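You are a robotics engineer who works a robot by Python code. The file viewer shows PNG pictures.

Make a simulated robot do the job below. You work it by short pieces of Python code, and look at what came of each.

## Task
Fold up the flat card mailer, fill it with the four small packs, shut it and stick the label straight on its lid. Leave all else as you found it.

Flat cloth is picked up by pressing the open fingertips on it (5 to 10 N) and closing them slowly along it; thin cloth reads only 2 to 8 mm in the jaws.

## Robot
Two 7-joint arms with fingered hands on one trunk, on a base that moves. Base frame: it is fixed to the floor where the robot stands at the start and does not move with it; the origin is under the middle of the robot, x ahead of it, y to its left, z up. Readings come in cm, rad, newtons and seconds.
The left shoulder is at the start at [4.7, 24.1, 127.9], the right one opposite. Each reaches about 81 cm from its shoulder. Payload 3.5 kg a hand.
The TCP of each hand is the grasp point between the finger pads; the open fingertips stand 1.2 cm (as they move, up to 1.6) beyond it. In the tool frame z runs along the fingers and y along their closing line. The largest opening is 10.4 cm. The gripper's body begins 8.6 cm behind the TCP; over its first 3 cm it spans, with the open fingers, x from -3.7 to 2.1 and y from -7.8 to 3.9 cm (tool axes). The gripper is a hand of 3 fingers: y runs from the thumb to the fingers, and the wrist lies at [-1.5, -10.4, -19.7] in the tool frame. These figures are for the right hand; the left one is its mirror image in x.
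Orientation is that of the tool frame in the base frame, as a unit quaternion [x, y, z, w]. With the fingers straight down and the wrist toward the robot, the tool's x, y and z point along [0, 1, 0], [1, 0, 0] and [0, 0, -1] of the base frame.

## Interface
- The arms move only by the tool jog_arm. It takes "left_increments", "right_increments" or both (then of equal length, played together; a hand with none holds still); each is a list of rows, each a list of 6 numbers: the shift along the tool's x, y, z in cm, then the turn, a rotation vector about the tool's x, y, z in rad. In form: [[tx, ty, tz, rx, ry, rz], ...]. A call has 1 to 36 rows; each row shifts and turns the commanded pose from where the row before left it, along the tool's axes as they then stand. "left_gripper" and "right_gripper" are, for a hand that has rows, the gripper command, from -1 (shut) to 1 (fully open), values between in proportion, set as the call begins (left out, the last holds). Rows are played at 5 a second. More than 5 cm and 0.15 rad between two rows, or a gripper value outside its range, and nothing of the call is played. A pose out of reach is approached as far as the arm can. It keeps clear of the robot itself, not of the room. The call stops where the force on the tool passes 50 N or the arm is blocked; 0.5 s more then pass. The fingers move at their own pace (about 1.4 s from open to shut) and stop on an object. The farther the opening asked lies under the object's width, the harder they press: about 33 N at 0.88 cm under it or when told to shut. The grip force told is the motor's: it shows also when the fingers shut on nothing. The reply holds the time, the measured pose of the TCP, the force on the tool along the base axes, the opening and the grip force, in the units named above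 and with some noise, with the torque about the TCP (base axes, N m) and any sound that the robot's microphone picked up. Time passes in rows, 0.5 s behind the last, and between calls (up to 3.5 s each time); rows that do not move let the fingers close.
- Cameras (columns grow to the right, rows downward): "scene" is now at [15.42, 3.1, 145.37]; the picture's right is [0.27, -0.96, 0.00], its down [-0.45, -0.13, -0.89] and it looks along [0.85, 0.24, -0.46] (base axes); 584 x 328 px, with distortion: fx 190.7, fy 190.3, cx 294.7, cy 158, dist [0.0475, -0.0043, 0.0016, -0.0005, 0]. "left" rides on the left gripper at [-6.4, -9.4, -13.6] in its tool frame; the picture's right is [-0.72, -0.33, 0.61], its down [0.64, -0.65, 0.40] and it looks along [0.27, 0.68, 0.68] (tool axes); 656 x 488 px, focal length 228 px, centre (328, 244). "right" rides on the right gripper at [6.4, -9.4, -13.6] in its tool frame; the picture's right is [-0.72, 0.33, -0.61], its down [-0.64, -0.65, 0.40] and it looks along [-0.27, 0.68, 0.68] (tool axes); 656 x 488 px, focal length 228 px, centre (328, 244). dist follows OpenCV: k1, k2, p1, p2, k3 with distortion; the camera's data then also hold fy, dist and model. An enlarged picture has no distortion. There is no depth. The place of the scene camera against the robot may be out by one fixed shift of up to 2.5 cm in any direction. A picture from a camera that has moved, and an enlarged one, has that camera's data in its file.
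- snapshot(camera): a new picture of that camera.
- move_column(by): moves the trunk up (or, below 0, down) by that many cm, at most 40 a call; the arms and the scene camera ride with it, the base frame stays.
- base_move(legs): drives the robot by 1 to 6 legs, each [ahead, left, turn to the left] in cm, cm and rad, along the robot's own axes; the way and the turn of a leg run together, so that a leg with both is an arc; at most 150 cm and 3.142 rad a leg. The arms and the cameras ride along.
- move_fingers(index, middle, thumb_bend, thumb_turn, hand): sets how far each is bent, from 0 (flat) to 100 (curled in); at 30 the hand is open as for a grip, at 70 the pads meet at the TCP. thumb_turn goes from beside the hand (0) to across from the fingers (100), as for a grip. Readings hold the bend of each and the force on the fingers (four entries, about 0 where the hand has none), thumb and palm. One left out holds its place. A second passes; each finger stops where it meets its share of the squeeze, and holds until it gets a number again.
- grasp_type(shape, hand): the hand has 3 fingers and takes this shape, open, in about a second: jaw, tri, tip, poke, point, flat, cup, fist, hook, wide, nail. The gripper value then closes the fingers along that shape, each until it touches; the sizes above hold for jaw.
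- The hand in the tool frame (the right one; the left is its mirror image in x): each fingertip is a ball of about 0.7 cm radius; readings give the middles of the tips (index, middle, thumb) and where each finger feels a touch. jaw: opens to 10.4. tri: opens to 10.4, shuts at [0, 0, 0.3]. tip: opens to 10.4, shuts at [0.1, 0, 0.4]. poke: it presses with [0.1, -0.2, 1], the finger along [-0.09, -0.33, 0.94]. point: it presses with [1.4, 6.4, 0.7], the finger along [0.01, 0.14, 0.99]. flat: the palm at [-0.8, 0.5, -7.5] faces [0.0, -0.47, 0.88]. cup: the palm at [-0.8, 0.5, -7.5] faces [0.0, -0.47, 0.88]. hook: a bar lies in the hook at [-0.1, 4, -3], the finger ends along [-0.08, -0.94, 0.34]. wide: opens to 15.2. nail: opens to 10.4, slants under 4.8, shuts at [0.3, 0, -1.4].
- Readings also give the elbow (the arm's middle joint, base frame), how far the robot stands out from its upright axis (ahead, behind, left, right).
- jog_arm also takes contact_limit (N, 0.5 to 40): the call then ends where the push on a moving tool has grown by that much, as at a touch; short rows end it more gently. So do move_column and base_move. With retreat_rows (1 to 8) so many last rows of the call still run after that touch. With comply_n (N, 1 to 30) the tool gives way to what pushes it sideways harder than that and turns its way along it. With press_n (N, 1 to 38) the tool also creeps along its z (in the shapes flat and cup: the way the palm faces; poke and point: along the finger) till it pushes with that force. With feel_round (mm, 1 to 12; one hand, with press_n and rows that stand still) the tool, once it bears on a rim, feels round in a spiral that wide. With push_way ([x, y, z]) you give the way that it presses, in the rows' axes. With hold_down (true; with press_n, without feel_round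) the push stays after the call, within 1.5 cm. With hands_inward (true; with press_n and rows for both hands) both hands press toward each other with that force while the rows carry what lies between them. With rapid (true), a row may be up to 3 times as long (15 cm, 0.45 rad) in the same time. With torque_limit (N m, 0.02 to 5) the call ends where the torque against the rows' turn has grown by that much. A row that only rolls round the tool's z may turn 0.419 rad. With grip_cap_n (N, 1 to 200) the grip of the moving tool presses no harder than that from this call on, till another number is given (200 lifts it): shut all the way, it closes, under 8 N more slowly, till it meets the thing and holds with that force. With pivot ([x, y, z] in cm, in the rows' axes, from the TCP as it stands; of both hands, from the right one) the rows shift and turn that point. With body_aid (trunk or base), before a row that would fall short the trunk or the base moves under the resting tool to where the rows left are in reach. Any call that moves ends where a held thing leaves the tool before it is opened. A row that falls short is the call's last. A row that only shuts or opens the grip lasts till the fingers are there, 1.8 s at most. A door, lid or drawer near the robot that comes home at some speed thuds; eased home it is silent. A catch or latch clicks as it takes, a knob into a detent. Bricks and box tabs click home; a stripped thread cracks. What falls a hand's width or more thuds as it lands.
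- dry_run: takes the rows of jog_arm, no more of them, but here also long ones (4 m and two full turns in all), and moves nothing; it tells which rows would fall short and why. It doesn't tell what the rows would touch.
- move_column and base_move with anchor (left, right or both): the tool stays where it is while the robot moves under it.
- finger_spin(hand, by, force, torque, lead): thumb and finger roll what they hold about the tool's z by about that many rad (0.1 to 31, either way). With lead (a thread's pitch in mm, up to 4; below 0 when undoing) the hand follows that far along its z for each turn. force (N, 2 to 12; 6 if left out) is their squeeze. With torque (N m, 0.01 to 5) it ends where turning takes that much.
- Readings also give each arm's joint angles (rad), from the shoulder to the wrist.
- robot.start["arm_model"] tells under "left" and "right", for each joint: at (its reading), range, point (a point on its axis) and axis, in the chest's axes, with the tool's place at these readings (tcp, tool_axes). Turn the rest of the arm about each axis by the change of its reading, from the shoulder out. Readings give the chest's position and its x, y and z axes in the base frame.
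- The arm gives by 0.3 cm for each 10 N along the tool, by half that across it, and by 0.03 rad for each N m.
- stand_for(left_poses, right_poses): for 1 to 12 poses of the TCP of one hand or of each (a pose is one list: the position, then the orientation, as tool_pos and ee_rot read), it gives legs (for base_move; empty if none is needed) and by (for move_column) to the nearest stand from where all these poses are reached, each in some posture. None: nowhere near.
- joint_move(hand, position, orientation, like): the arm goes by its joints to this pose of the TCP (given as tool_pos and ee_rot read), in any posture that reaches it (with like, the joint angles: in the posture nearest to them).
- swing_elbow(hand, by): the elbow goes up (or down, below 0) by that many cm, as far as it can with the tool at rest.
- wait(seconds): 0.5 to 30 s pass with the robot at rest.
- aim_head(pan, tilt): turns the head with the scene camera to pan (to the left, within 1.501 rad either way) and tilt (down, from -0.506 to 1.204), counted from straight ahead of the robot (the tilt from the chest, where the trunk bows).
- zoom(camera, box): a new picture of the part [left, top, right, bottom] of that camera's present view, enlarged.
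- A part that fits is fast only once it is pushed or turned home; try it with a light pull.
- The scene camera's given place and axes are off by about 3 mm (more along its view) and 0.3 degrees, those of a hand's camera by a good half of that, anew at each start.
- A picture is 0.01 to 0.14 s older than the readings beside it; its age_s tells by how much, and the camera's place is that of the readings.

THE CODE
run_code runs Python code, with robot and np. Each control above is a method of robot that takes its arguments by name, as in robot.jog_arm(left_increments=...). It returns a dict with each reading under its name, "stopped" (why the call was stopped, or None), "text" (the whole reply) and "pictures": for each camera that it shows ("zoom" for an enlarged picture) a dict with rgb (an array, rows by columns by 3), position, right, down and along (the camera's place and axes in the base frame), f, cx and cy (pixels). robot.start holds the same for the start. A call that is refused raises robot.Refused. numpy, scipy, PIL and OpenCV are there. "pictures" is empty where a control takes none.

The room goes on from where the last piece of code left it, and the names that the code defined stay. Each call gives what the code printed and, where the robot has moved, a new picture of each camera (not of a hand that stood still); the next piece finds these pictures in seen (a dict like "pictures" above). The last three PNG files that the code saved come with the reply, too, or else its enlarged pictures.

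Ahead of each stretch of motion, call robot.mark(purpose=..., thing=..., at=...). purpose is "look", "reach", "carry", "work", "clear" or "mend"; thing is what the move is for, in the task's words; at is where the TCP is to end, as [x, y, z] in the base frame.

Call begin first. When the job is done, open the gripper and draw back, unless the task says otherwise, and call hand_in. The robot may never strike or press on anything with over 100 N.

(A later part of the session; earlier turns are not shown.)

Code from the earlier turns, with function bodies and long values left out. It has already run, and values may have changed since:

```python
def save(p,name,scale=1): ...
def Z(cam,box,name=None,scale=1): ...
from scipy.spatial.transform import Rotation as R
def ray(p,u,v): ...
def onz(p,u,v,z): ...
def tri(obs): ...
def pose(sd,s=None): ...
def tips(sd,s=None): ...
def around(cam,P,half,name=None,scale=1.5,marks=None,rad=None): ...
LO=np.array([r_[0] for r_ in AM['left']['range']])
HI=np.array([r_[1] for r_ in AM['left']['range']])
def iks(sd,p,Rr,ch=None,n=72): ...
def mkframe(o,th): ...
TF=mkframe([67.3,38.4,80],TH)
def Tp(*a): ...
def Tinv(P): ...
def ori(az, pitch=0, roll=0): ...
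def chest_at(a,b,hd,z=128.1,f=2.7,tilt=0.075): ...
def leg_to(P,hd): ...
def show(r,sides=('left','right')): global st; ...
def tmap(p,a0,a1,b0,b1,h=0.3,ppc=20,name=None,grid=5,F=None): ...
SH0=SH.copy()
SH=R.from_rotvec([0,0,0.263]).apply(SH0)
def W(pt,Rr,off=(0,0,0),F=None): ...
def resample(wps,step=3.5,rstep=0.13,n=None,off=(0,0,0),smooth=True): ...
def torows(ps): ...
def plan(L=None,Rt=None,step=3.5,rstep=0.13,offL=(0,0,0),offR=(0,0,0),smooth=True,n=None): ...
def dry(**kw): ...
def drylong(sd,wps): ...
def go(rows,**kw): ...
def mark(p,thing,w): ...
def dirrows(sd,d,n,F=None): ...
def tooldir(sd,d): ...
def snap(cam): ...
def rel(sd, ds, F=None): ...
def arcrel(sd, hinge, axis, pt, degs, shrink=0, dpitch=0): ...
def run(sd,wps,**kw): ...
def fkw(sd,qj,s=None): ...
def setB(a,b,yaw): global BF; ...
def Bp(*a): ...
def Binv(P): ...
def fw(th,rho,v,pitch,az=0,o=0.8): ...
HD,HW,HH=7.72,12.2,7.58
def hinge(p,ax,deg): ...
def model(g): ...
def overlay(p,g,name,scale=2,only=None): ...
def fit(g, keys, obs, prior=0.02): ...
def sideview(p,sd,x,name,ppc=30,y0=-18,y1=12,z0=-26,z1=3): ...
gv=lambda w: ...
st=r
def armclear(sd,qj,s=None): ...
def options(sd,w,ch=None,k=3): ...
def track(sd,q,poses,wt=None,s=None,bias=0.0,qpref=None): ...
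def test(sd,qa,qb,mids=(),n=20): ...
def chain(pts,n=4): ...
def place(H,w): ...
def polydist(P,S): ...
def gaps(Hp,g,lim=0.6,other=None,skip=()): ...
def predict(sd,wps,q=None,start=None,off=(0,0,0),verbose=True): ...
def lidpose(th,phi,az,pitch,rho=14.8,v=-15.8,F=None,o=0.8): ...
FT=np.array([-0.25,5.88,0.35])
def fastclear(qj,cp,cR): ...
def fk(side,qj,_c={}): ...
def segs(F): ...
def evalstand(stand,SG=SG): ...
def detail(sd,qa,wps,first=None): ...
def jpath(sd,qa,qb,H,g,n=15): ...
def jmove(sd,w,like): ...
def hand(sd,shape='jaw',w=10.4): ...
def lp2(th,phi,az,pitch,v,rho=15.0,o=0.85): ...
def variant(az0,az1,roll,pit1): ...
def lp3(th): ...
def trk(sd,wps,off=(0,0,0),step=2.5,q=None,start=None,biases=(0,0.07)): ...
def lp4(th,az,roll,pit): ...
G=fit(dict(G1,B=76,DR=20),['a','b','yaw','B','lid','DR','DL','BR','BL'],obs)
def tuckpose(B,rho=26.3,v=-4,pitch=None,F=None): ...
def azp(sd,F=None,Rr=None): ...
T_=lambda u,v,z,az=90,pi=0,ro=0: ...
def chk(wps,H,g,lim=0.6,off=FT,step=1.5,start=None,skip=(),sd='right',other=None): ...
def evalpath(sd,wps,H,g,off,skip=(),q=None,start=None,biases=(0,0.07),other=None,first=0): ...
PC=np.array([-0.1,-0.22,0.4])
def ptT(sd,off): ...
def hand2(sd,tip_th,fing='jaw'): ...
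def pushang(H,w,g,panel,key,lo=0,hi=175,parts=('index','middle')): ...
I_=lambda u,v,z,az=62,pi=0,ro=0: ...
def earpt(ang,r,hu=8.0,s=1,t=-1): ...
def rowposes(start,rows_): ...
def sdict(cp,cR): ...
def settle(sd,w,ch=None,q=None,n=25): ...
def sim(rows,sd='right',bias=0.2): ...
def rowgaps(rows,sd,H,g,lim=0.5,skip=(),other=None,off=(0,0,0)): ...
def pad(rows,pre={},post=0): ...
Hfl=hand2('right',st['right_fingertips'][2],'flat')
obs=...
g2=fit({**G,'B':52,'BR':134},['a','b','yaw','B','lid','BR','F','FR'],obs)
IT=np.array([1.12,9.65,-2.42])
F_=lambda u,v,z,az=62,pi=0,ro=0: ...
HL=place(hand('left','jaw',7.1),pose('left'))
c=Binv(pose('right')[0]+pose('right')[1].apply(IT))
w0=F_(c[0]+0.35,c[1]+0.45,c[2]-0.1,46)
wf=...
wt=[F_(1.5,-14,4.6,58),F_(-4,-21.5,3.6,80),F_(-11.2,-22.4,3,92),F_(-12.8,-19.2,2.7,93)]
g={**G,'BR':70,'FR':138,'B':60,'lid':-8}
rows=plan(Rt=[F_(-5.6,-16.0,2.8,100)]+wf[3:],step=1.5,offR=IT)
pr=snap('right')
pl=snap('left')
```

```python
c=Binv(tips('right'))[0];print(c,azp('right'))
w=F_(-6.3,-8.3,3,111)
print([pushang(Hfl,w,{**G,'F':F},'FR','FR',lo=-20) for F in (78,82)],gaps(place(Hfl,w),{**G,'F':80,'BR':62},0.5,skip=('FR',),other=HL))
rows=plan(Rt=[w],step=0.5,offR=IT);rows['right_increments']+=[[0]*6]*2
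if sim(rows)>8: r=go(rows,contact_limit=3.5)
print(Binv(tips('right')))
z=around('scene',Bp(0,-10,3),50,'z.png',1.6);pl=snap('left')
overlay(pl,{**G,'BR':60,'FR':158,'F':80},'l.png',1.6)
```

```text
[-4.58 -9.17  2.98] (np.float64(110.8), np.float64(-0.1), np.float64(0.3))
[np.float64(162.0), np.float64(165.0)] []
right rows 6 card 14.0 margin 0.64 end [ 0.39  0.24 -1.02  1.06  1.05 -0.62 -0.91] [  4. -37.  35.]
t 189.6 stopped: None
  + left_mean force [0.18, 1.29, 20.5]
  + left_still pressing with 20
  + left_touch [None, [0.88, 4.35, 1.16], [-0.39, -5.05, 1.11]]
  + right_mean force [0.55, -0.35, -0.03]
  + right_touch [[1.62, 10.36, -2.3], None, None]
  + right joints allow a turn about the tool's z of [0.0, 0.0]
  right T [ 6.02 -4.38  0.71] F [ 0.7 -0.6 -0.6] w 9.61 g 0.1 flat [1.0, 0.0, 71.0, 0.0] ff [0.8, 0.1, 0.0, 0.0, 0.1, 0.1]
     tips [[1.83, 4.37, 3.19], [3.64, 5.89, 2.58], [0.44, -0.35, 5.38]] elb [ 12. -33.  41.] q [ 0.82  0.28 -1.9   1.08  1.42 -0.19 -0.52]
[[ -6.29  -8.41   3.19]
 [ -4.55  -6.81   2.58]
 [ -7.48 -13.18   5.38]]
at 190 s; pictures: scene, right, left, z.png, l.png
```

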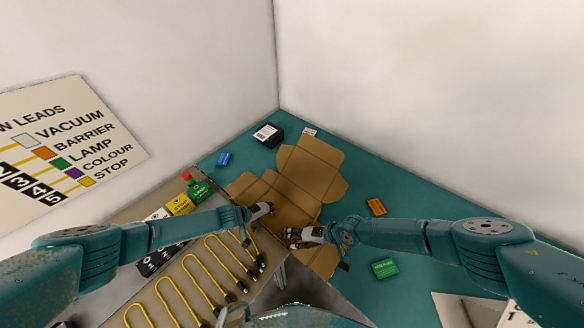

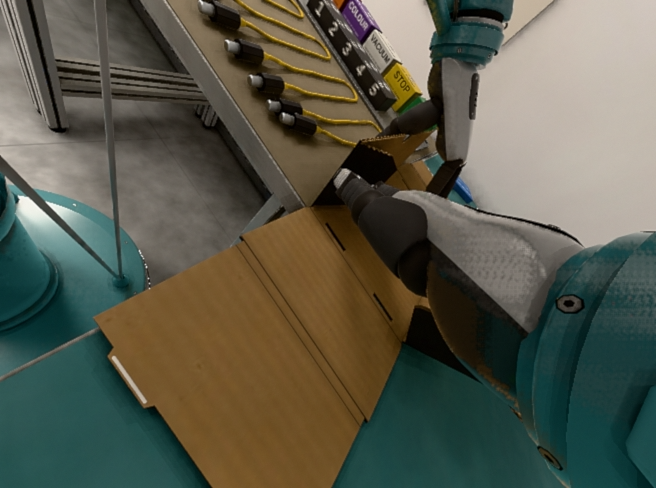

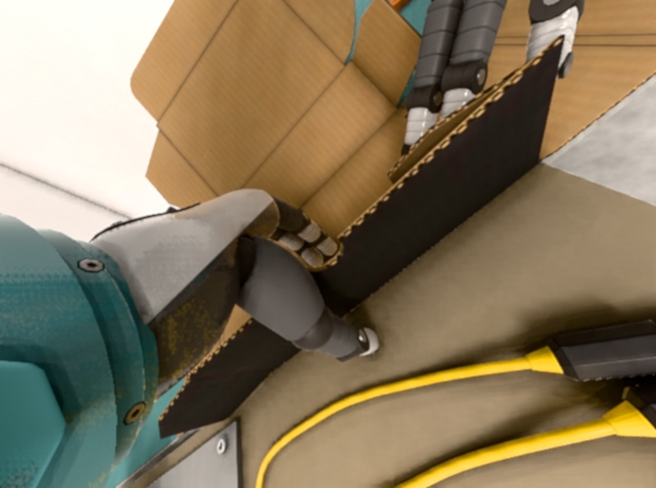

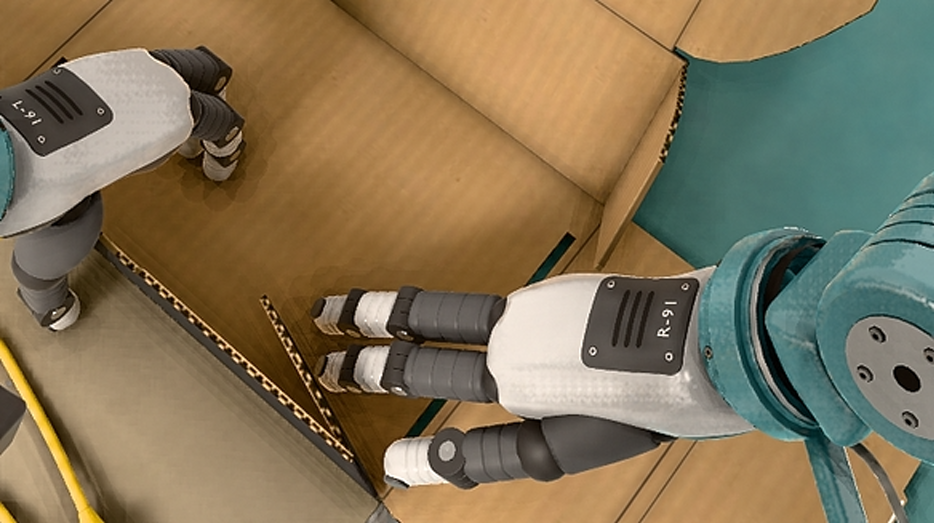

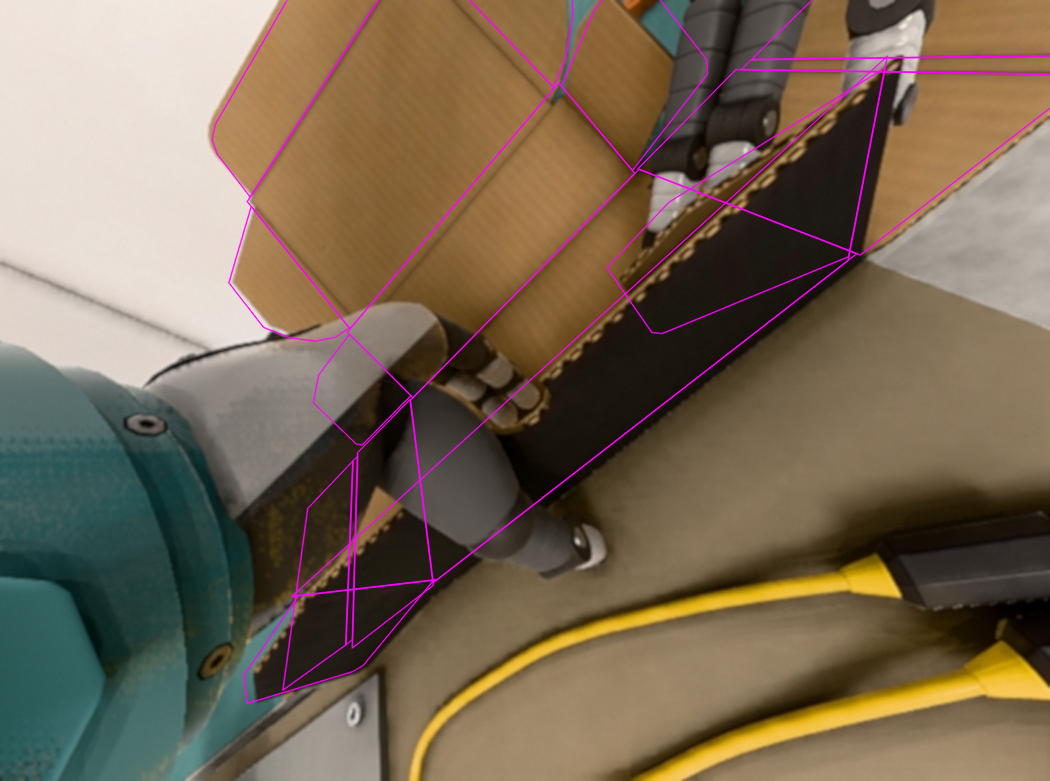

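```python
def chest2(a,b,hd,z):
    t=np.interp(z,[128.1,141.8],[0.075,0.0196]);f=np.interp(z,[128.1,141.8],[2.45,0.68])
    return chest_at(a,b,hd,z,f,t)
def frame(a,b,yaw): return (Tp(a,b,0),TF[1]*R.from_euler('z',yaw,degrees=True))
ITL=IT*[-1,1,1];FTL=FT*[-1,1,1]
def best(sd,w,ch):
    o,d=iks(sd,*w,ch,n=36)
    if not o: return 'X%.0f'%d
    o=[x for x in o if abs(x[0][2])<2.0 and x[0][0]<2.2] or o
    q=min(o,key=lambda x:((x[0]-(LO+HI)/2)**2).sum())[0]
    return 'd%.0f'%d+(' c%.0f'%fastclear(q,*ch) if sd=='right' else '')+' m%.1f'%np.minimum(q-LO,HI-q).min()
F1=frame(10,12,-2);F2=frame(10,-3,-2)
P_={'Rscoop':('right',W([0,-29,1],ori(62,15),IT,F1)),'Rmid':('right',W([0,-20,13],ori(70,20),IT,F1)),'Rroll':('right',W([0,-6,11],ori(80,0),IT,F1)),'Rpinch':('right',W([0,-11.85,2],ori(85,0),F=F1)),
'Lhold':('left',W([-7.2,2,1.3],ori(0,0),F=F1)),'Llid':('left',W([30,-2,19],ori(0,0),FTL,F1)),
'Rhold2':('right',W([0,-11.85,2],ori(80,0),F=F2)),'LearB':('left',W([10,17.5,2],ori(-62,0),ITL,F2)),'LearF':('left',W([-12,19,3],ori(-90,0),ITL,F2)),'Lscoop':('left',W([0,29,1],ori(-60,15),ITL,F2)),'Lroll':('left',W([0,6,11],ori(-80,0),ITL,F2)),'Lpinch':('left',W([0,11.85,2],ori(-85,0),F=F2))}
for a,b,hd in ((-24,-21.5,35),(-24,-21.5,15),(-21,-20,20),(-18.5,-18.5,20),(-18.5,-18.5,10)):
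  for zz in (141.8,134):
    ch=chest2(a,b,hd,zz);print((a,b,hd,zz),{k:best(sd,w,ch) for k,(sd,w) in P_.items()})
```

```text
(-24, -21.5, 35, 141.8) {'Rscoop': 'd50 c12 m0.7', 'Rmid': 'd41 c15 m0.8', 'Rroll': 'd45 c14 m0.7', 'Rpinch': 'd53 c17 m0.5', 'Lhold': 'd52 m0.8', 'Llid': 'X64', 'Rhold2': 'd46 c10 m1.0', 'LearB': 'X74', 'LearF': 'X67', 'Lscoop': 'X79', 'Lroll': 'X61', 'Lpinch': 'X65'}
(-24, -21.5, 35, 134) {'Rscoop': 'd42 c12 m0.5', 'Rmid': 'd34 c14 m0.4', 'Rroll': 'd39 c9 m0.6', 'Rpinch': 'd46 c11 m0.7', 'Lhold': 'd46 m0.9', 'Llid': 'X61', 'Rhold2': 'd39 c8 m0.6', 'LearB': 'X68', 'LearF': 'X62', 'Lscoop': 'X73', 'Lroll': 'd56 m0.6', 'Lpinch': 'X59'}
(-24, -21.5, 15, 141.8) {'Rscoop': 'd52 c12 m0.9', 'Rmid': 'd45 c15 m0.9', 'Rroll': 'd51 c20 m0.4', 'Rpinch': 'd58 c26 m0.0', 'Lhold': 'd47 m1.1', 'Llid': 'd57 m0.4', 'Rhold2': 'd50 c14 m0.7', 'LearB': 'X67', 'LearF': 'X61', 'Lscoop': 'X74', 'Lroll': 'd55 m0.9', 'Lpinch': 'X58'}
(-24, -21.5, 15, 134) {'Rscoop': 'd44 c12 m0.9', 'Rmid': 'd38 c14 m0.6', 'Rroll': 'd45 c14 m0.5', 'Rpinch': 'd52 c19 m0.3', 'Lhold': 'd40 m0.7', 'Llid': 'd53 m0.5', 'Rhold2': 'd44 c11 m0.8', 'LearB': 'X62', 'LearF': 'd56 m0.8', 'Lscoop': 'X68', 'Lroll': 'd49 m0.6', 'Lpinch': 'd53 m1.0'}
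(-21, -20, 20, 141.8) {'Rscoop': 'd50 c12 m0.9', 'Rmid': 'd43 c15 m0.8', 'Rroll': 'd47 c17 m0.5', 'Rpinch': 'd55 c20 m0.3', 'Lhold': 'd47 m1.0', 'Llid': 'd56 m0.3', 'Rhold2': 'd47 c12 m0.8', 'LearB': 'X66', 'LearF': 'X60', 'Lscoop': 'X73', 'Lroll': 'd53 m1.0', 'Lpinch': 'd57 m0.5'}
(-21, -20, 20, 134) {'Rscoop': 'd42 c12 m0.8', 'Rmid': 'd35 c14 m0.5', 'Rroll': 'd41 c10 m0.7', 'Rpinch': 'd49 c13 m0.5', 'Lhold': 'd40 m0.7', 'Llid': 'd52 m0.4', 'Rhold2': 'd40 c10 m0.7', 'LearB': 'X61', 'LearF': 'd54 m0.8', 'Lscoop': 'X67', 'Lroll': 'd48 m0.5', 'Lpinch': 'd52 m0.6'}
(-18.5, -18.5, 20, 141.8) {'Rscoop': 'd50 c12 m0.9', 'Rmid': 'd42 c15 m0.8', 'Rroll': 'd45 c16 m0.6', 'Rpinch': 'd53 c19 m0.4', 'Lhold': 'd45 m1.0', 'Llid': 'd53 m0.4', 'Rhold2': 'd46 c12 m0.9', 'LearB': 'X64', 'LearF': 'd58 m0.3', 'Lscoop': 'X71', 'Lroll': 'd51 m1.0', 'Lpinch': 'd55 m0.8'}
(-18.5, -18.5, 20, 134) {'Rscoop': 'd42 c12 m0.7', 'Rmid': 'd34 c14 m0.4', 'Rroll': 'd39 c8 m0.6', 'Rpinch': 'd47 c11 m0.5', 'Lhold': 'd38 m0.6', 'Llid': 'd49 m0.6', 'Rhold2': 'd39 c9 m0.6', 'LearB': 'd58 m0.3', 'LearF': 'd52 m0.9', 'Lscoop': 'X65', 'Lroll': 'd46 m0.6', 'Lpinch': 'd49 m0.7'}
(-18.5, -18.5, 10, 141.8) {'Rscoop': 'd51 c12 m0.9', 'Rmid': 'd43 c15 m0.8', 'Rroll': 'd48 c17 m0.5', 'Rpinch': 'd55 c22 m0.2', 'Lhold': 'd44 m0.8', 'Llid': 'd49 m0.6', 'Rhold2': 'd48 c12 m0.8', 'LearB': 'X61', 'LearF': 'd56 m0.7', 'Lscoop': 'X69', 'Lroll': 'd48 m1.0', 'Lpinch': 'd53 m0.8'}
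(-18.5, -18.5, 10, 134) {'Rscoop': 'd43 c12 m0.8', 'Rmid': 'd35 c14 m0.5', 'Rroll': 'd42 c12 m0.5', 'Rpinch': 'd49 c15 m0.4', 'Lhold': 'd36 m0.5', 'Llid': 'd45 m0.7', 'Rhold2': 'd41 c11 m0.7', 'LearB': 'd55 m0.8', 'LearF': 'd50 m1.0', 'Lscoop': 'X63', 'Lroll': 'd42 m0.7', 'Lpinch': 'd46 m0.8'}
at 190 s; pictures: none, as the robot has not moved
```

```python
obs=[(z,1.6,'base',1,607,207),(z,1.6,'base',0,379,497),(z,1.6,'lid',0,678,50),(z,1.6,'BR',1,599,265),(z,1.6,'BR',3,663,159),(z,1.6,'BR',5,686,60),(z,1.6,'F',1,355,458),(z,1.6,'FR',3,264,296),(pl,1.6,'base',1,635,173),(pl,1.6,'base',0,864,255),(pl,1.6,'F',1,897,62),(pl,1.6,'lid',0,555,100),(pl,1.6,'lid',2,250,200)]
g2=fit({**G,'BR':60,'FR':160},['a','b','yaw','B','lid','BR','F','FR'],obs)
G.update(g2);setB(G['a'],G['b'],G['yaw'])
wr=[F_(-4.8,-11,3.4,106),F_(-4.5,-17,3.8,95,2),F_(-3,-25,4,78,8),F_(-1.5,-31.5,3,64,12)]
rr=plan(Rt=wr,step=2.8,offR=IT);sim(rr);rowgaps(rr,'right',Hfl,{**G,'FR':80},0.6,off=IT,skip=('FR',))
print(Binv(pose('left')[0]),azp('left'))
zz=around('scene',Tp(16,-28,1),25,'z.png',1.5)
im=tmap(snap('scene'),0,45,-45,0,h=2,ppc=16,name='m.png')
```

```text
{'a': 8.03, 'b': 12.46, 'yaw': -2.11, 'B': 45.63, 'lid': -1.69, 'BR': 69.49, 'F': 80.39, 'FR': 161.32} err [0.27 0.2  0.09 0.13 0.12 0.04 0.35 0.32 0.44 0.13 0.19 0.2  0.37]
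right rows 9 card 9.8 margin 0.60 end [-0.54  0.42 -0.4   1.49 -0.    0.04  0.15] [-12. -57.  37.]
[-6.32  2.76  1.37] (np.float64(-0.5), np.float64(2.1), np.float64(0.2))
at 190 s; pictures: z.png, m.png
```

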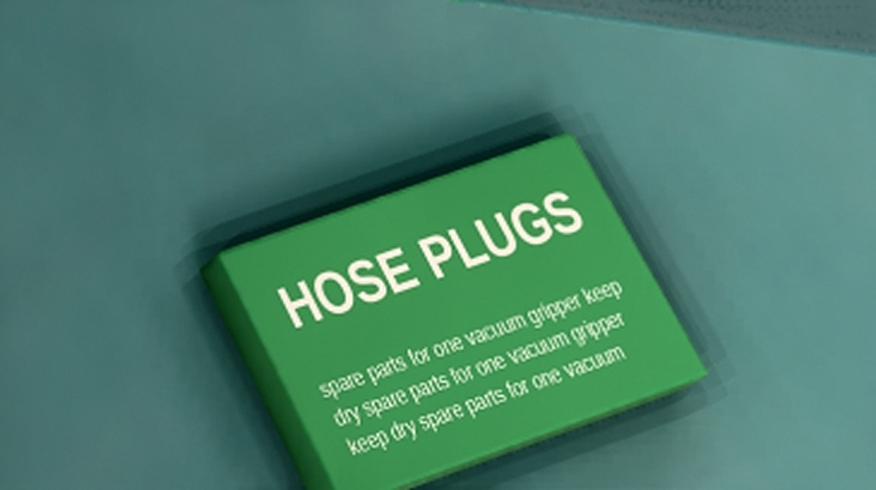

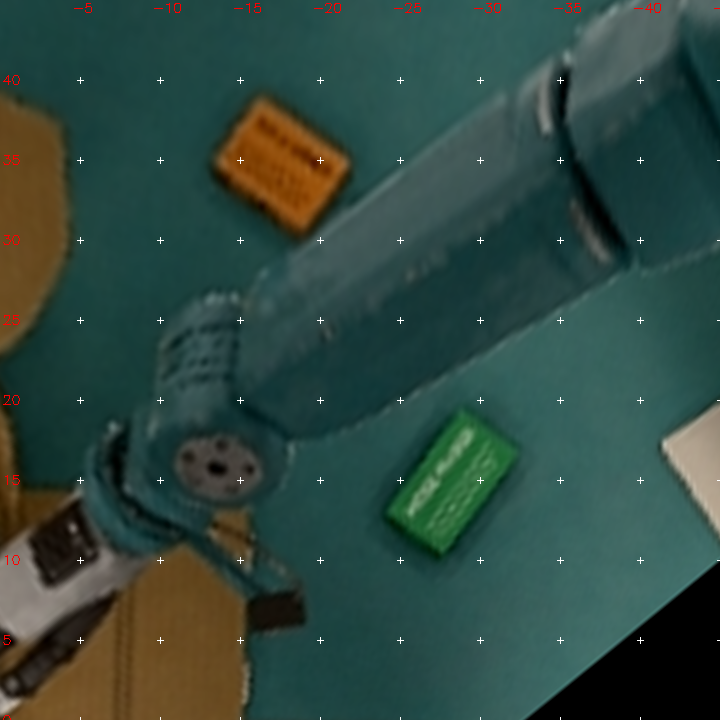

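```python
wP=W([-8.6,2.8,5.2],ori(-1,1),F=BF)
rl=plan(L=[wP],step=1.5)
rows=pad({**rr,**rl},pre={'left':5})
mark('reach','right side panel of the mailer',wr[-1])
r=go(rows)
print(Binv(tips('right')),Binv(tips('left')))
pr=snap('right');pl=snap('left')
z=around('scene',Bp(0,-10,3),50,'z.png',1.6)
overlay(pr,{**G,'FR':85,'F':77},'r.png',1.6)
```

```text
t 191.9 stopped: None
  + left joints allow a turn about the tool's z of [0.175, -2.618]
  + right joints allow a turn about the tool's z of [0.524, -4.712]
  right T [  2.03 -27.4   -1.59] F [ 0.6 -0.6  0.5] w 0.01 g 0.0 flat [0.0, 0.0, 71.0, 0.0] ff [0.0, 0.1, 0.0, 0.1, 0.0, 0.0]
     tips [[5.22, -18.96, 2.92], [7.59, -19.17, 2.4], [0.63, -21.56, 4.16]] elb [-13. -56.  37.] q [-0.55  0.41 -0.4   1.49 -0.09  0.04  0.23]
  left T [-1.05 15.41  4.15] F [ 0.7 -0.4  0.3] w 6.96 g 0.1 jaw [42.0, 42.0, 44.0, 99.0] ff [0.0, 0.0, 0.1, 0.0, 0.0, 0.0]
     tips [[3.18, 14.54, 3.61], [3.26, 16.33, 3.61], [-5.44, 15.74, 3.91]] elb [-32.  22.  42.] q [ 0.69  0.67 -1.56  1.36  0.46 -0.36  0.62]
[[ -1.65 -31.5    2.92]
 [  0.72 -31.62   2.4 ]
 [ -6.14 -34.26   4.16]] [[ -4.93   1.9    3.61]
 [ -4.91   3.69   3.61]
 [-13.58   2.78   3.91]]
at 192 s; pictures: scene, right, left, z.png, r.png
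```

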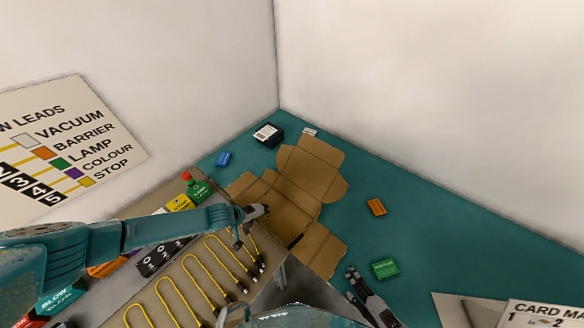

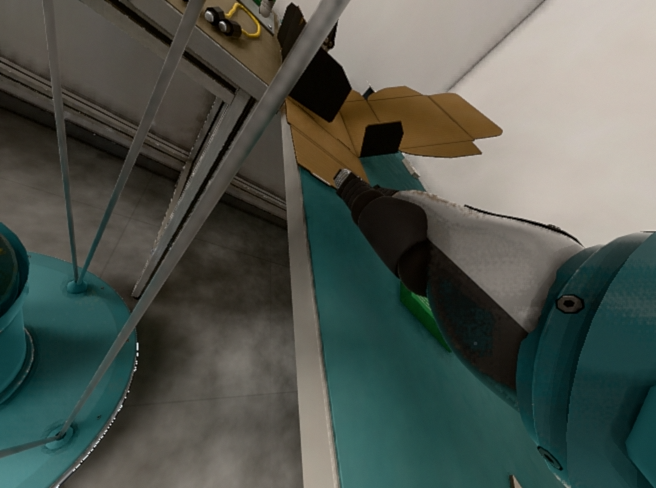

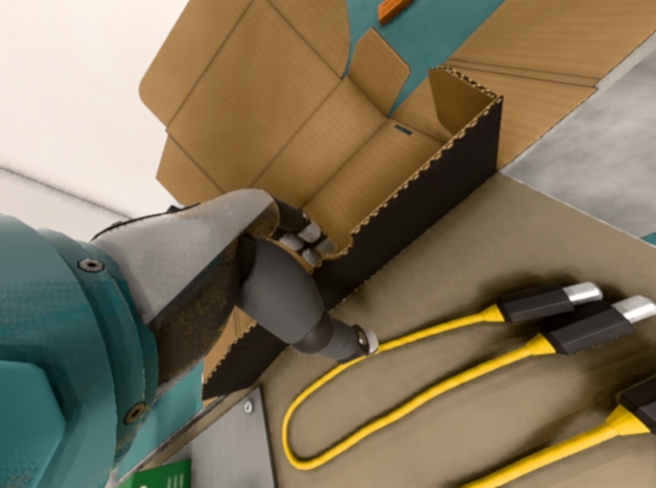

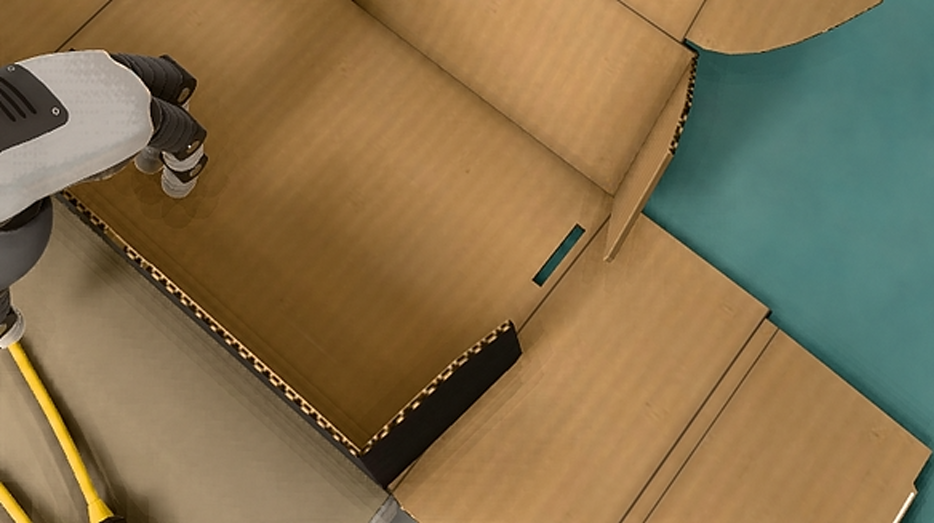

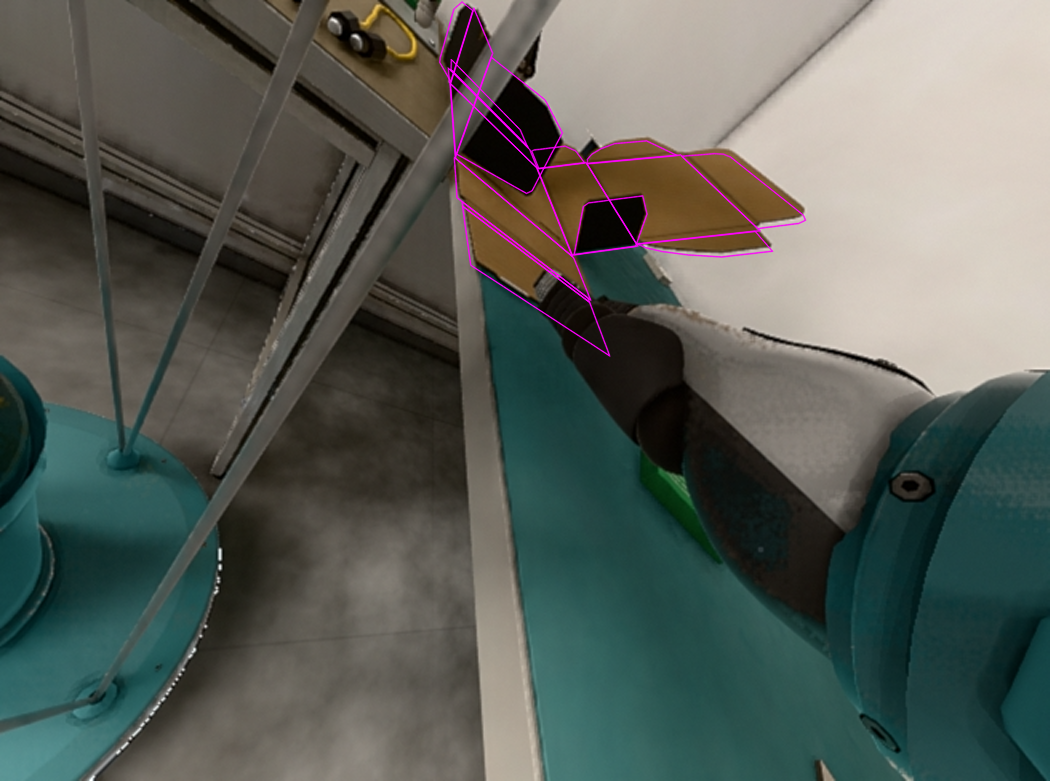

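```python
pT,RT=pose('right')
camrel={k:RT.inv().apply(np.array(pr[k])-(pT if k=='position' else 0)) for k in('position','right','down','along')}
def camat(q,T=None):
    p,Rr,_=fkw('right',np.array(q));p=p if T is None else Tp(T)
    d={k:Rr.apply(v)+(p if k=='position' else 0) for k,v in camrel.items()};d.update(f=pr['f'],cx=pr['cx'],cy=pr['cy']);return d
c186=camat([0.31,0.58,-1.33,1.49,0.43,-0.39,0.09],[2.57,-14.17,0.29]);c188=camat([0.79,0.32,-1.83,1.05,1.62,-0.23,-0.77],[7.64,-5.24,0.51]);c178=camat([-0.07,0.25,-0.61,1.47,-0.01,-0.63,0.27],[8.48,-11.89,1.18])
print('cam now',Tinv(pr['position']))
fA,e=tri([(c186,153,275),(c188,121,278),(pr,76,286)]);print('foot A',Tinv(fA),e)
fB,e=tri([(c186,53,400),(c178,48,323),(pr,60,435)]);print('foot B',Tinv(fB),e)
def plane(p,a,b): o,d1=ray(p,*a);_,d2=ray(p,*b);n=np.cross(d1,d2);return o,n/np.linalg.norm(n)
def line(pls):
    N=np.array([n for o,n in pls]);d=np.linalg.svd(N)[2][2];out=[]
    for zz in (20,50,80,90):
        A=np.vstack([N[:,:2]]);b=np.array([n@o-n[2]*zz for o,n in pls]);xy=np.linalg.lstsq(A,b,rcond=None)[0];T=Tinv([*xy,zz]);out.append((T.round(1).tolist(),round(np.hypot(T[0]+24,T[1]+21.5),1)))
    return out
print(line([plane(c186,(153,275),(168,0)),plane(c188,(121,278),(100,0)),plane(pr,(76,286),(194,0))]))
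print(st['stands out'],st['robot x, y, heading'],Tinv([*st['robot x, y, heading'][:2],0]))
o,n=plane(pr,(60,435),(337,0));print('near strut plane',Tinv(o),TF[1].inv().apply(n))
```

```text
cam now [ -9.18 -34.85   9.91]
foot A [-14.96  -6.22 -51.69] [0.7, 0.73, 0.08]
foot B [ -5.07 -24.96   9.37] [1.76, 9.62, 10.64]
[([-15.4, -5.7, -60.0], np.float64(18.0)), ([-13.9, -7.8, -30.0], np.float64(17.0)), ([-12.5, -9.9, 0.0], np.float64(16.3)), ([-12.0, -10.6, 10.0], np.float64(16.2))]
[47.0, 24.0, 46.9, 42.3] [37.23, 26.14, 0.263] [-24.22 -21.63 -80.  ]
near strut plane [ -9.18 -34.85   9.91] [ 0.98 -0.22 -0.01]
at 192 s; pictures: none, as the robot has not moved
```

```python
zf=fA[2];C=Tinv([*st['robot x, y, heading'][:2],0])
def pol(P): T=Tinv(P);d=T[:2]-C[:2];return T.round(1),round(np.hypot(*d),1),round(np.degrees(np.arctan2(d[1],d[0]))-34.7,1)
for nm,c_,uv in (('A',pr,(76,286)),('B now',pr,(60,435)),('B186',c186,(53,400)),('178',c178,(48,323))):
    print(nm,pol(onz(c_,*uv,zf)))
def oncyl(p,u,v,rad=17):
    o,d=ray(p,u,v);o2=Tinv(o);d2=TF[1].inv().apply(d);oc=o2[:2]-C[:2]
    A=d2[:2]@d2[:2];B=2*oc@d2[:2];Cc=oc@oc-rad**2;D=B*B-4*A*Cc
    return [pol(o+d*t) for t in ((-B-np.sqrt(D))/2/A,(-B+np.sqrt(D))/2/A) if t>0] if D>0 else None
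print('near strut top',oncyl(pr,337,0),oncyl(pr,337,0,16));print('mid',oncyl(pr,200,210),oncyl(pr,200,210,16))
print('A-left',line([plane(c188,(121,278),(0,130)),plane(pr,(76,286),(34,0))]))
p=snap('scene');zz=Z('scene',[180,268,400,328]);save(zz,'z.png',1.6)
```

```text
A (array([-15. ,  -6.2, -51.7]), np.float64(17.9), np.float64(24.5))
B now (array([ -8.6, -30.5, -51.7]), np.float64(17.9), np.float64(-64.2))
B186 (array([ -8.9, -30.1, -51.7]), np.float64(17.5), np.float64(-63.7))
178 (array([-14.8,  -6.3, -51.7]), np.float64(18.0), np.float64(23.7))
near strut top None None
mid None None
A-left [([-14.5, -5.5, -60.0], np.float64(18.6)), ([-15.8, -9.9, -30.0], np.float64(14.2)), ([-17.2, -14.2, 0.0], np.float64(10.0)), ([-17.6, -15.7, 10.0], np.float64(8.6))]
at 192 s; pictures: z.png
```

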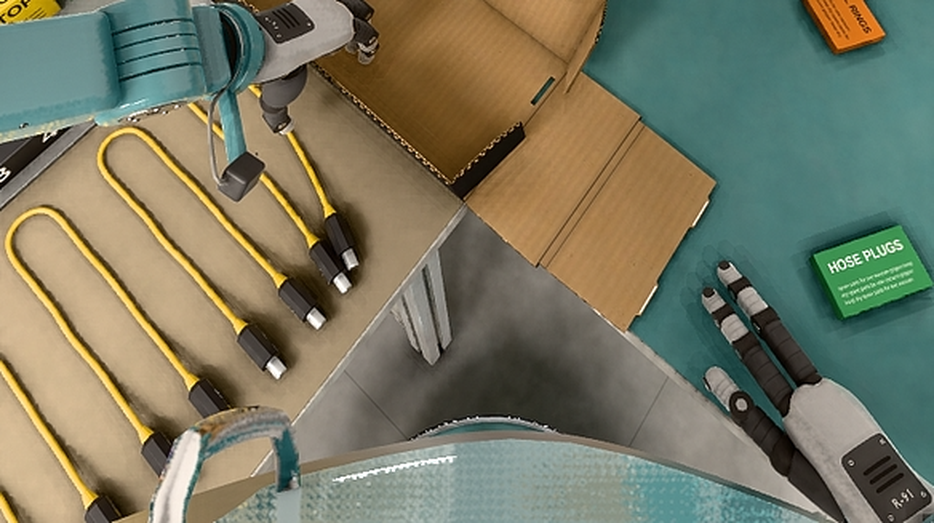

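```python
print(SH,globals().get('SH0'))
robot.mark(purpose='reach',thing='front wall of the mailer',at=[float(x) for x in pose('left')[0].round(1)])
r=robot.base_move(legs=[[0,0,-0.35]],anchor='both');show(r);print(st['robot x, y, heading'],armclear('right',np.array(st['right_joint angles'])))
if not r['stopped']:
    r=robot.move_column(by=-8,anchor='both');show(r);print(st['chest position'],armclear('right',np.array(st['right_joint angles'])))
SH=R.from_rotvec([0,0,st['robot x, y, heading'][2]]).apply(SH0)
print(Binv(tips('right')),Binv(tips('left')))
p=snap('scene');save(p,'s.png',2)
```

```text
[-0.4   1.17 -0.14] [-0.08  1.23 -0.14]
t 195.2 stopped: None
  left T [-1.2  15.29  4.07] F [0.3 0.6 0.2] w 6.96 g 0.1 jaw [42.0, 42.0, 44.0, 99.0] ff [0.1, 0.0, 0.0, 0.1, 0.0, 0.0]
     tips [[3.02, 14.4, 3.53], [3.12, 16.19, 3.54], [-5.59, 15.64, 3.82]] elb [-30.  26.  43.] q [ 0.15  0.96 -1.06  1.61  0.03 -0.4   1.  ]
  right T [  2.1  -27.29  -1.46] F [-0.4 -0.  -0.6] w 0.01 g 0.0 flat [0.0, 0.0, 71.0, 0.0] ff [0.1, 0.0, 0.0, 0.1, 0.0, 0.1]
     tips [[5.28, -18.86, 3.1], [7.65, -19.08, 2.6], [0.67, -21.45, 4.29]] elb [-14. -58.  35.] q [-0.1   0.55 -0.92  1.4  -0.   -0.05  0.29]
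[37.15, 26.13, -0.081] (13.8, array([ -3., -41.,  16.]))
t 197.2 stopped: None
  left T [-1.03 15.45  4.25] F [ 0.  -0.6  0.2] w 6.96 g 0.0 jaw [42.0, 42.0, 44.0, 99.0] ff [0.0, 0.1, 0.1, 0.0, 0.0, 0.0]
     tips [[3.19, 14.56, 3.72], [3.29, 16.34, 3.73], [-5.42, 15.8, 4.0]] elb [-31.  29.  40.] q [ 0.17  1.18 -1.02  1.96  0.12 -0.56  1.01]
  right T [  2.11 -27.31  -1.42] F [0.1 0.4 0. ] w 0.01 g 0.1 flat [0.0, 0.0, 71.0, 0.0] ff [0.0, 0.1, 0.1, 0.1, 0.0, 0.1]
     tips [[5.29, -18.89, 3.14], [7.66, -19.11, 2.64], [0.68, -21.48, 4.33]] elb [-14. -63.  30.] q [-0.18  0.71 -0.85  1.83  0.01 -0.29  0.31]
[38.83, 25.79, 134.16] (13.7, array([ -3., -41.,  16.]))
[[ -1.58 -31.43   3.14]
 [  0.79 -31.56   2.64]
 [ -6.09 -34.18   4.33]] [[ -4.91   1.92   3.72]
 [ -4.88   3.71   3.73]
 [-13.57   2.84   4.  ]]
at 197 s; pictures: scene, s.png
```

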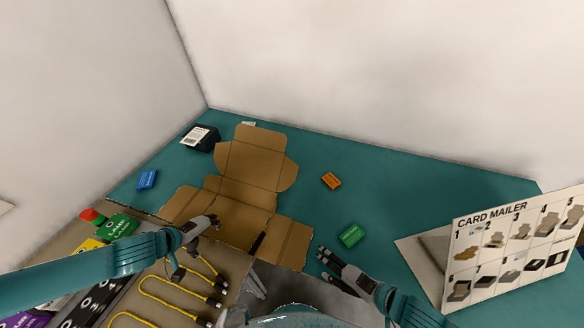

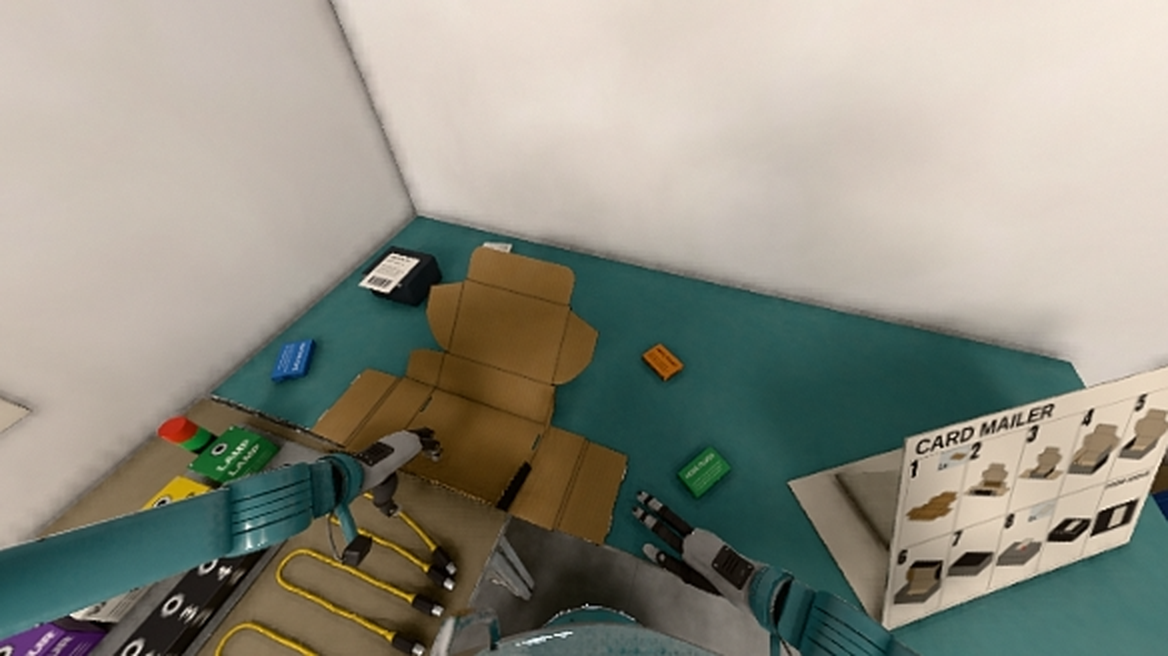

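```python
a=Z('scene',[436,180,584,318]);save(a,'c1.png',2.2)
b=Z('scene',[490,235,584,295]);save(b,'c2.png',2.0)
c=Z('scene',[440,250,530,310]);save(c,'c3.png',2.0)
```

```text
at 197 s; pictures: c1.png, c2.png, c3.png
```

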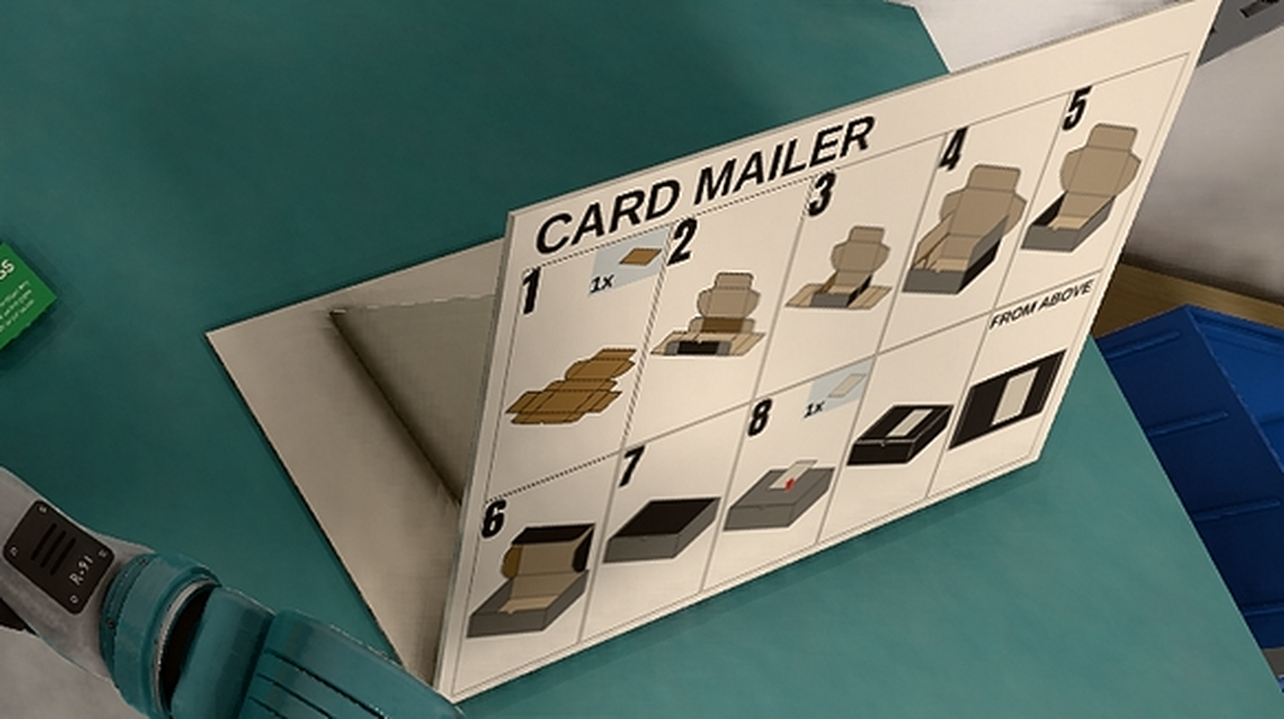

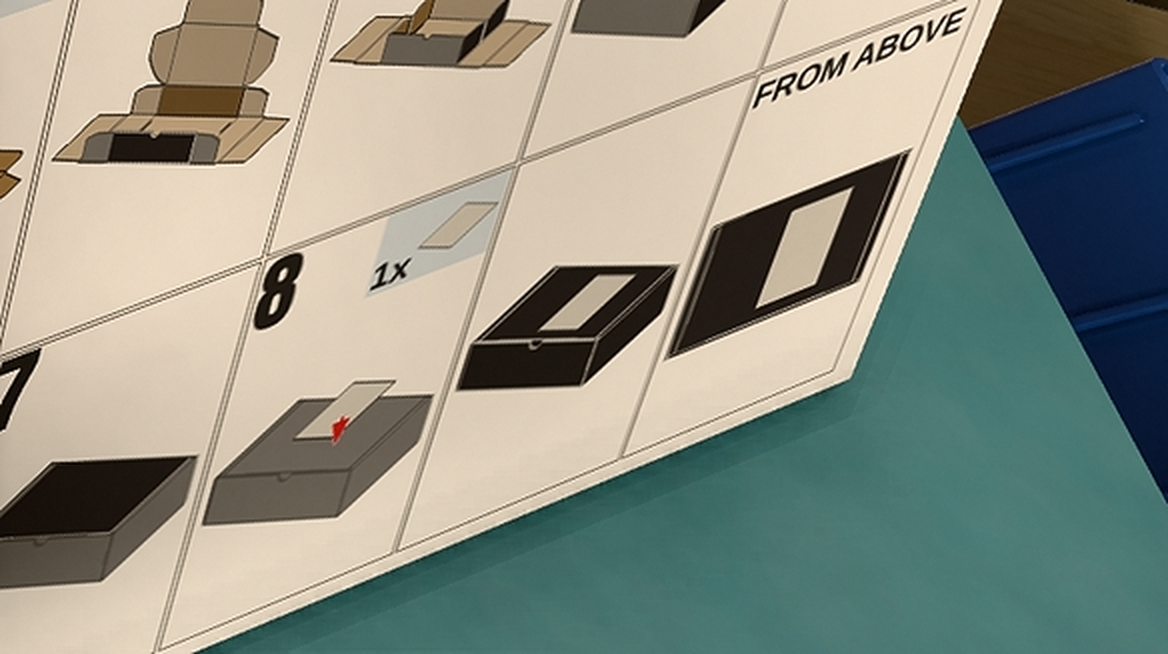

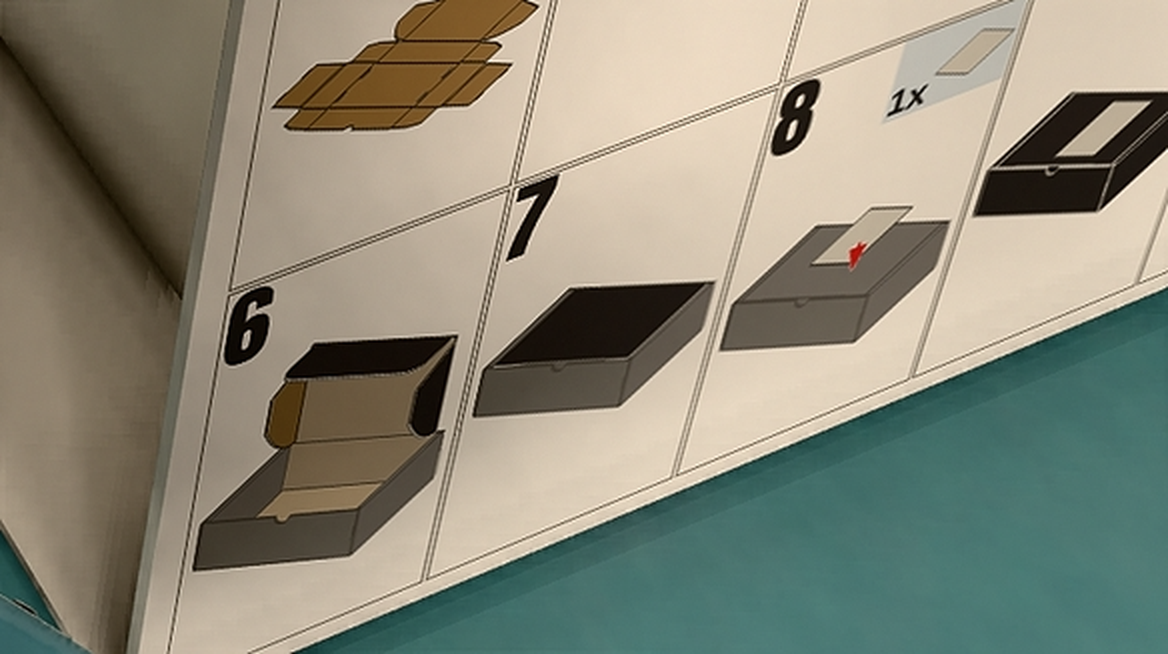

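```python
CARDPICS=(a,b,c)
pl=snap('left');pr=snap('right');z=around('scene',Bp(2,-6,3),75,None)
overlay(pl,{**G,'FR':86,'F':77},'l.png',1.6);overlay(z,{**G,'FR':86,'F':77},'o.png',1.8)
```

```text
at 197 s; pictures: l.png, o.png
```

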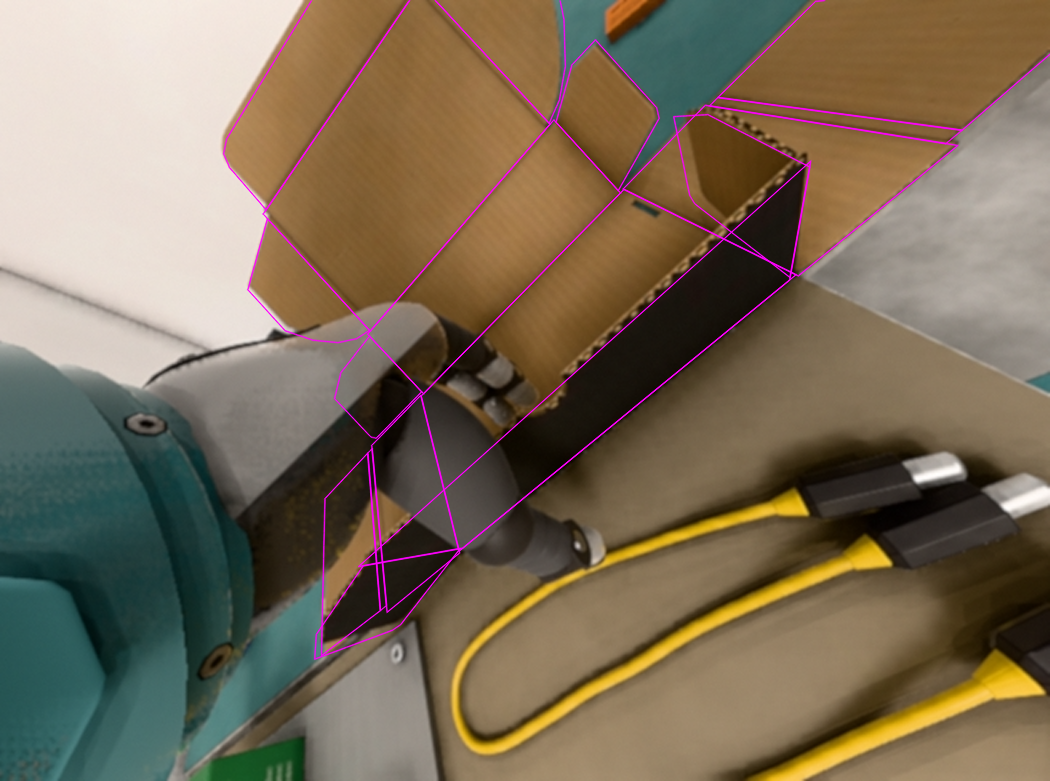

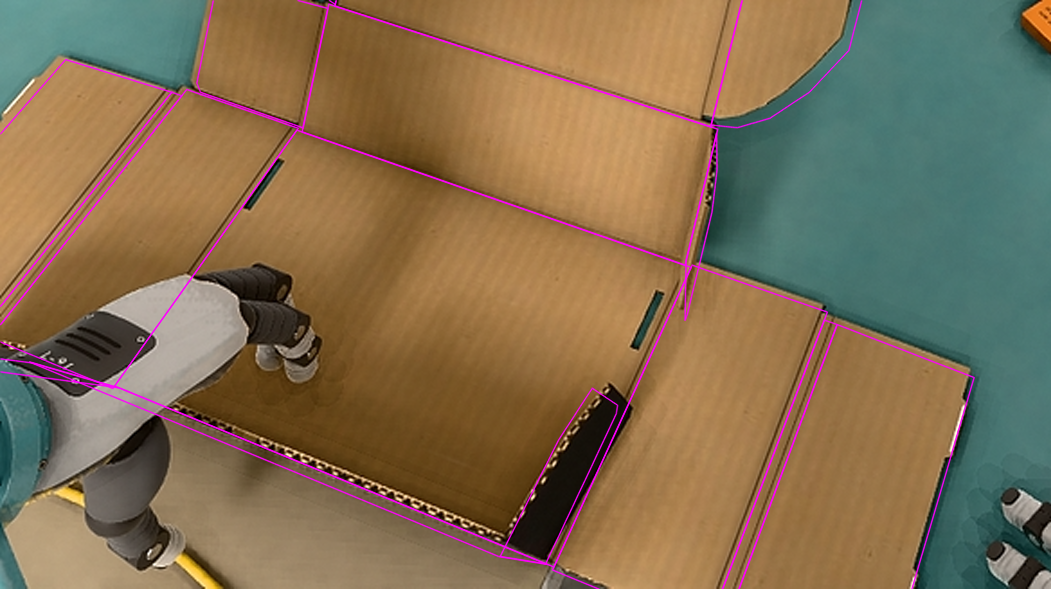

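```python
G.update(FR=82,F=78.5)
print(azp('left'),Binv(pose('left')[0]))
wP=W([-8.45,2.8,5.1],ori(0,0),F=BF)
mark('reach','front wall of the mailer',wP)
rows=plan(L=[wP],n=2);rows['left_increments']+=[[0]*6]*4
r=go(rows,left_gripper=-1,grip_cap_n=12)
print(st.get('left_touch'))
if st['left_grasp_force']>6:
    c=Binv(Tp(ptT('left',PC)));d=c-[HD,0,0.1];out=[]
    for t in (4.5,9,13):
        pt=np.array([HD,0,0.1])+R.from_rotvec([0,np.radians(t),0]).apply(d)+[2.0*t/13,0,0]
        out.append(W(pt,ori(0,-t*0.4),PC,BF))
    mark('work','mailer, tipped to get under its side panel',out[-1])
    r=go(plan(L=out,step=0.9,offL=PC))
pl=snap('left');pr=snap('right');z=around('scene',Bp(4,-12,3),75,'z.png',1.8);save(pr,'r.png',1.6)
```

```text
(np.float64(-1.6), np.float64(-1.0), np.float64(-0.0)) [-9.16  2.65  4.25]
t 198.8 stopped: None
  + left_mean force [-0.01, 0.08, -0.08]
  + right_mean force [0.08, 0.29, -0.03]
  + left joints allow a turn about the tool's z of [0.349, -2.269]
  left T [-0.34 15.65  4.99] F [ 1.   0.6 -0.7] w 3.49 g 0.1 jaw [59.0, 58.0, 55.0, 100.0] ff [0.0, 0.0, 0.0, 0.0, 0.0, 0.1]
     tips [[1.77, 14.98, 4.51], [2.04, 16.66, 4.57], [-2.9, 15.68, 4.7]] elb [-31.  29.  40.] q [ 0.16  1.18 -1.    1.98  0.11 -0.58  1.04]
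None
at 200 s; pictures: scene, left, z.png, r.png
```

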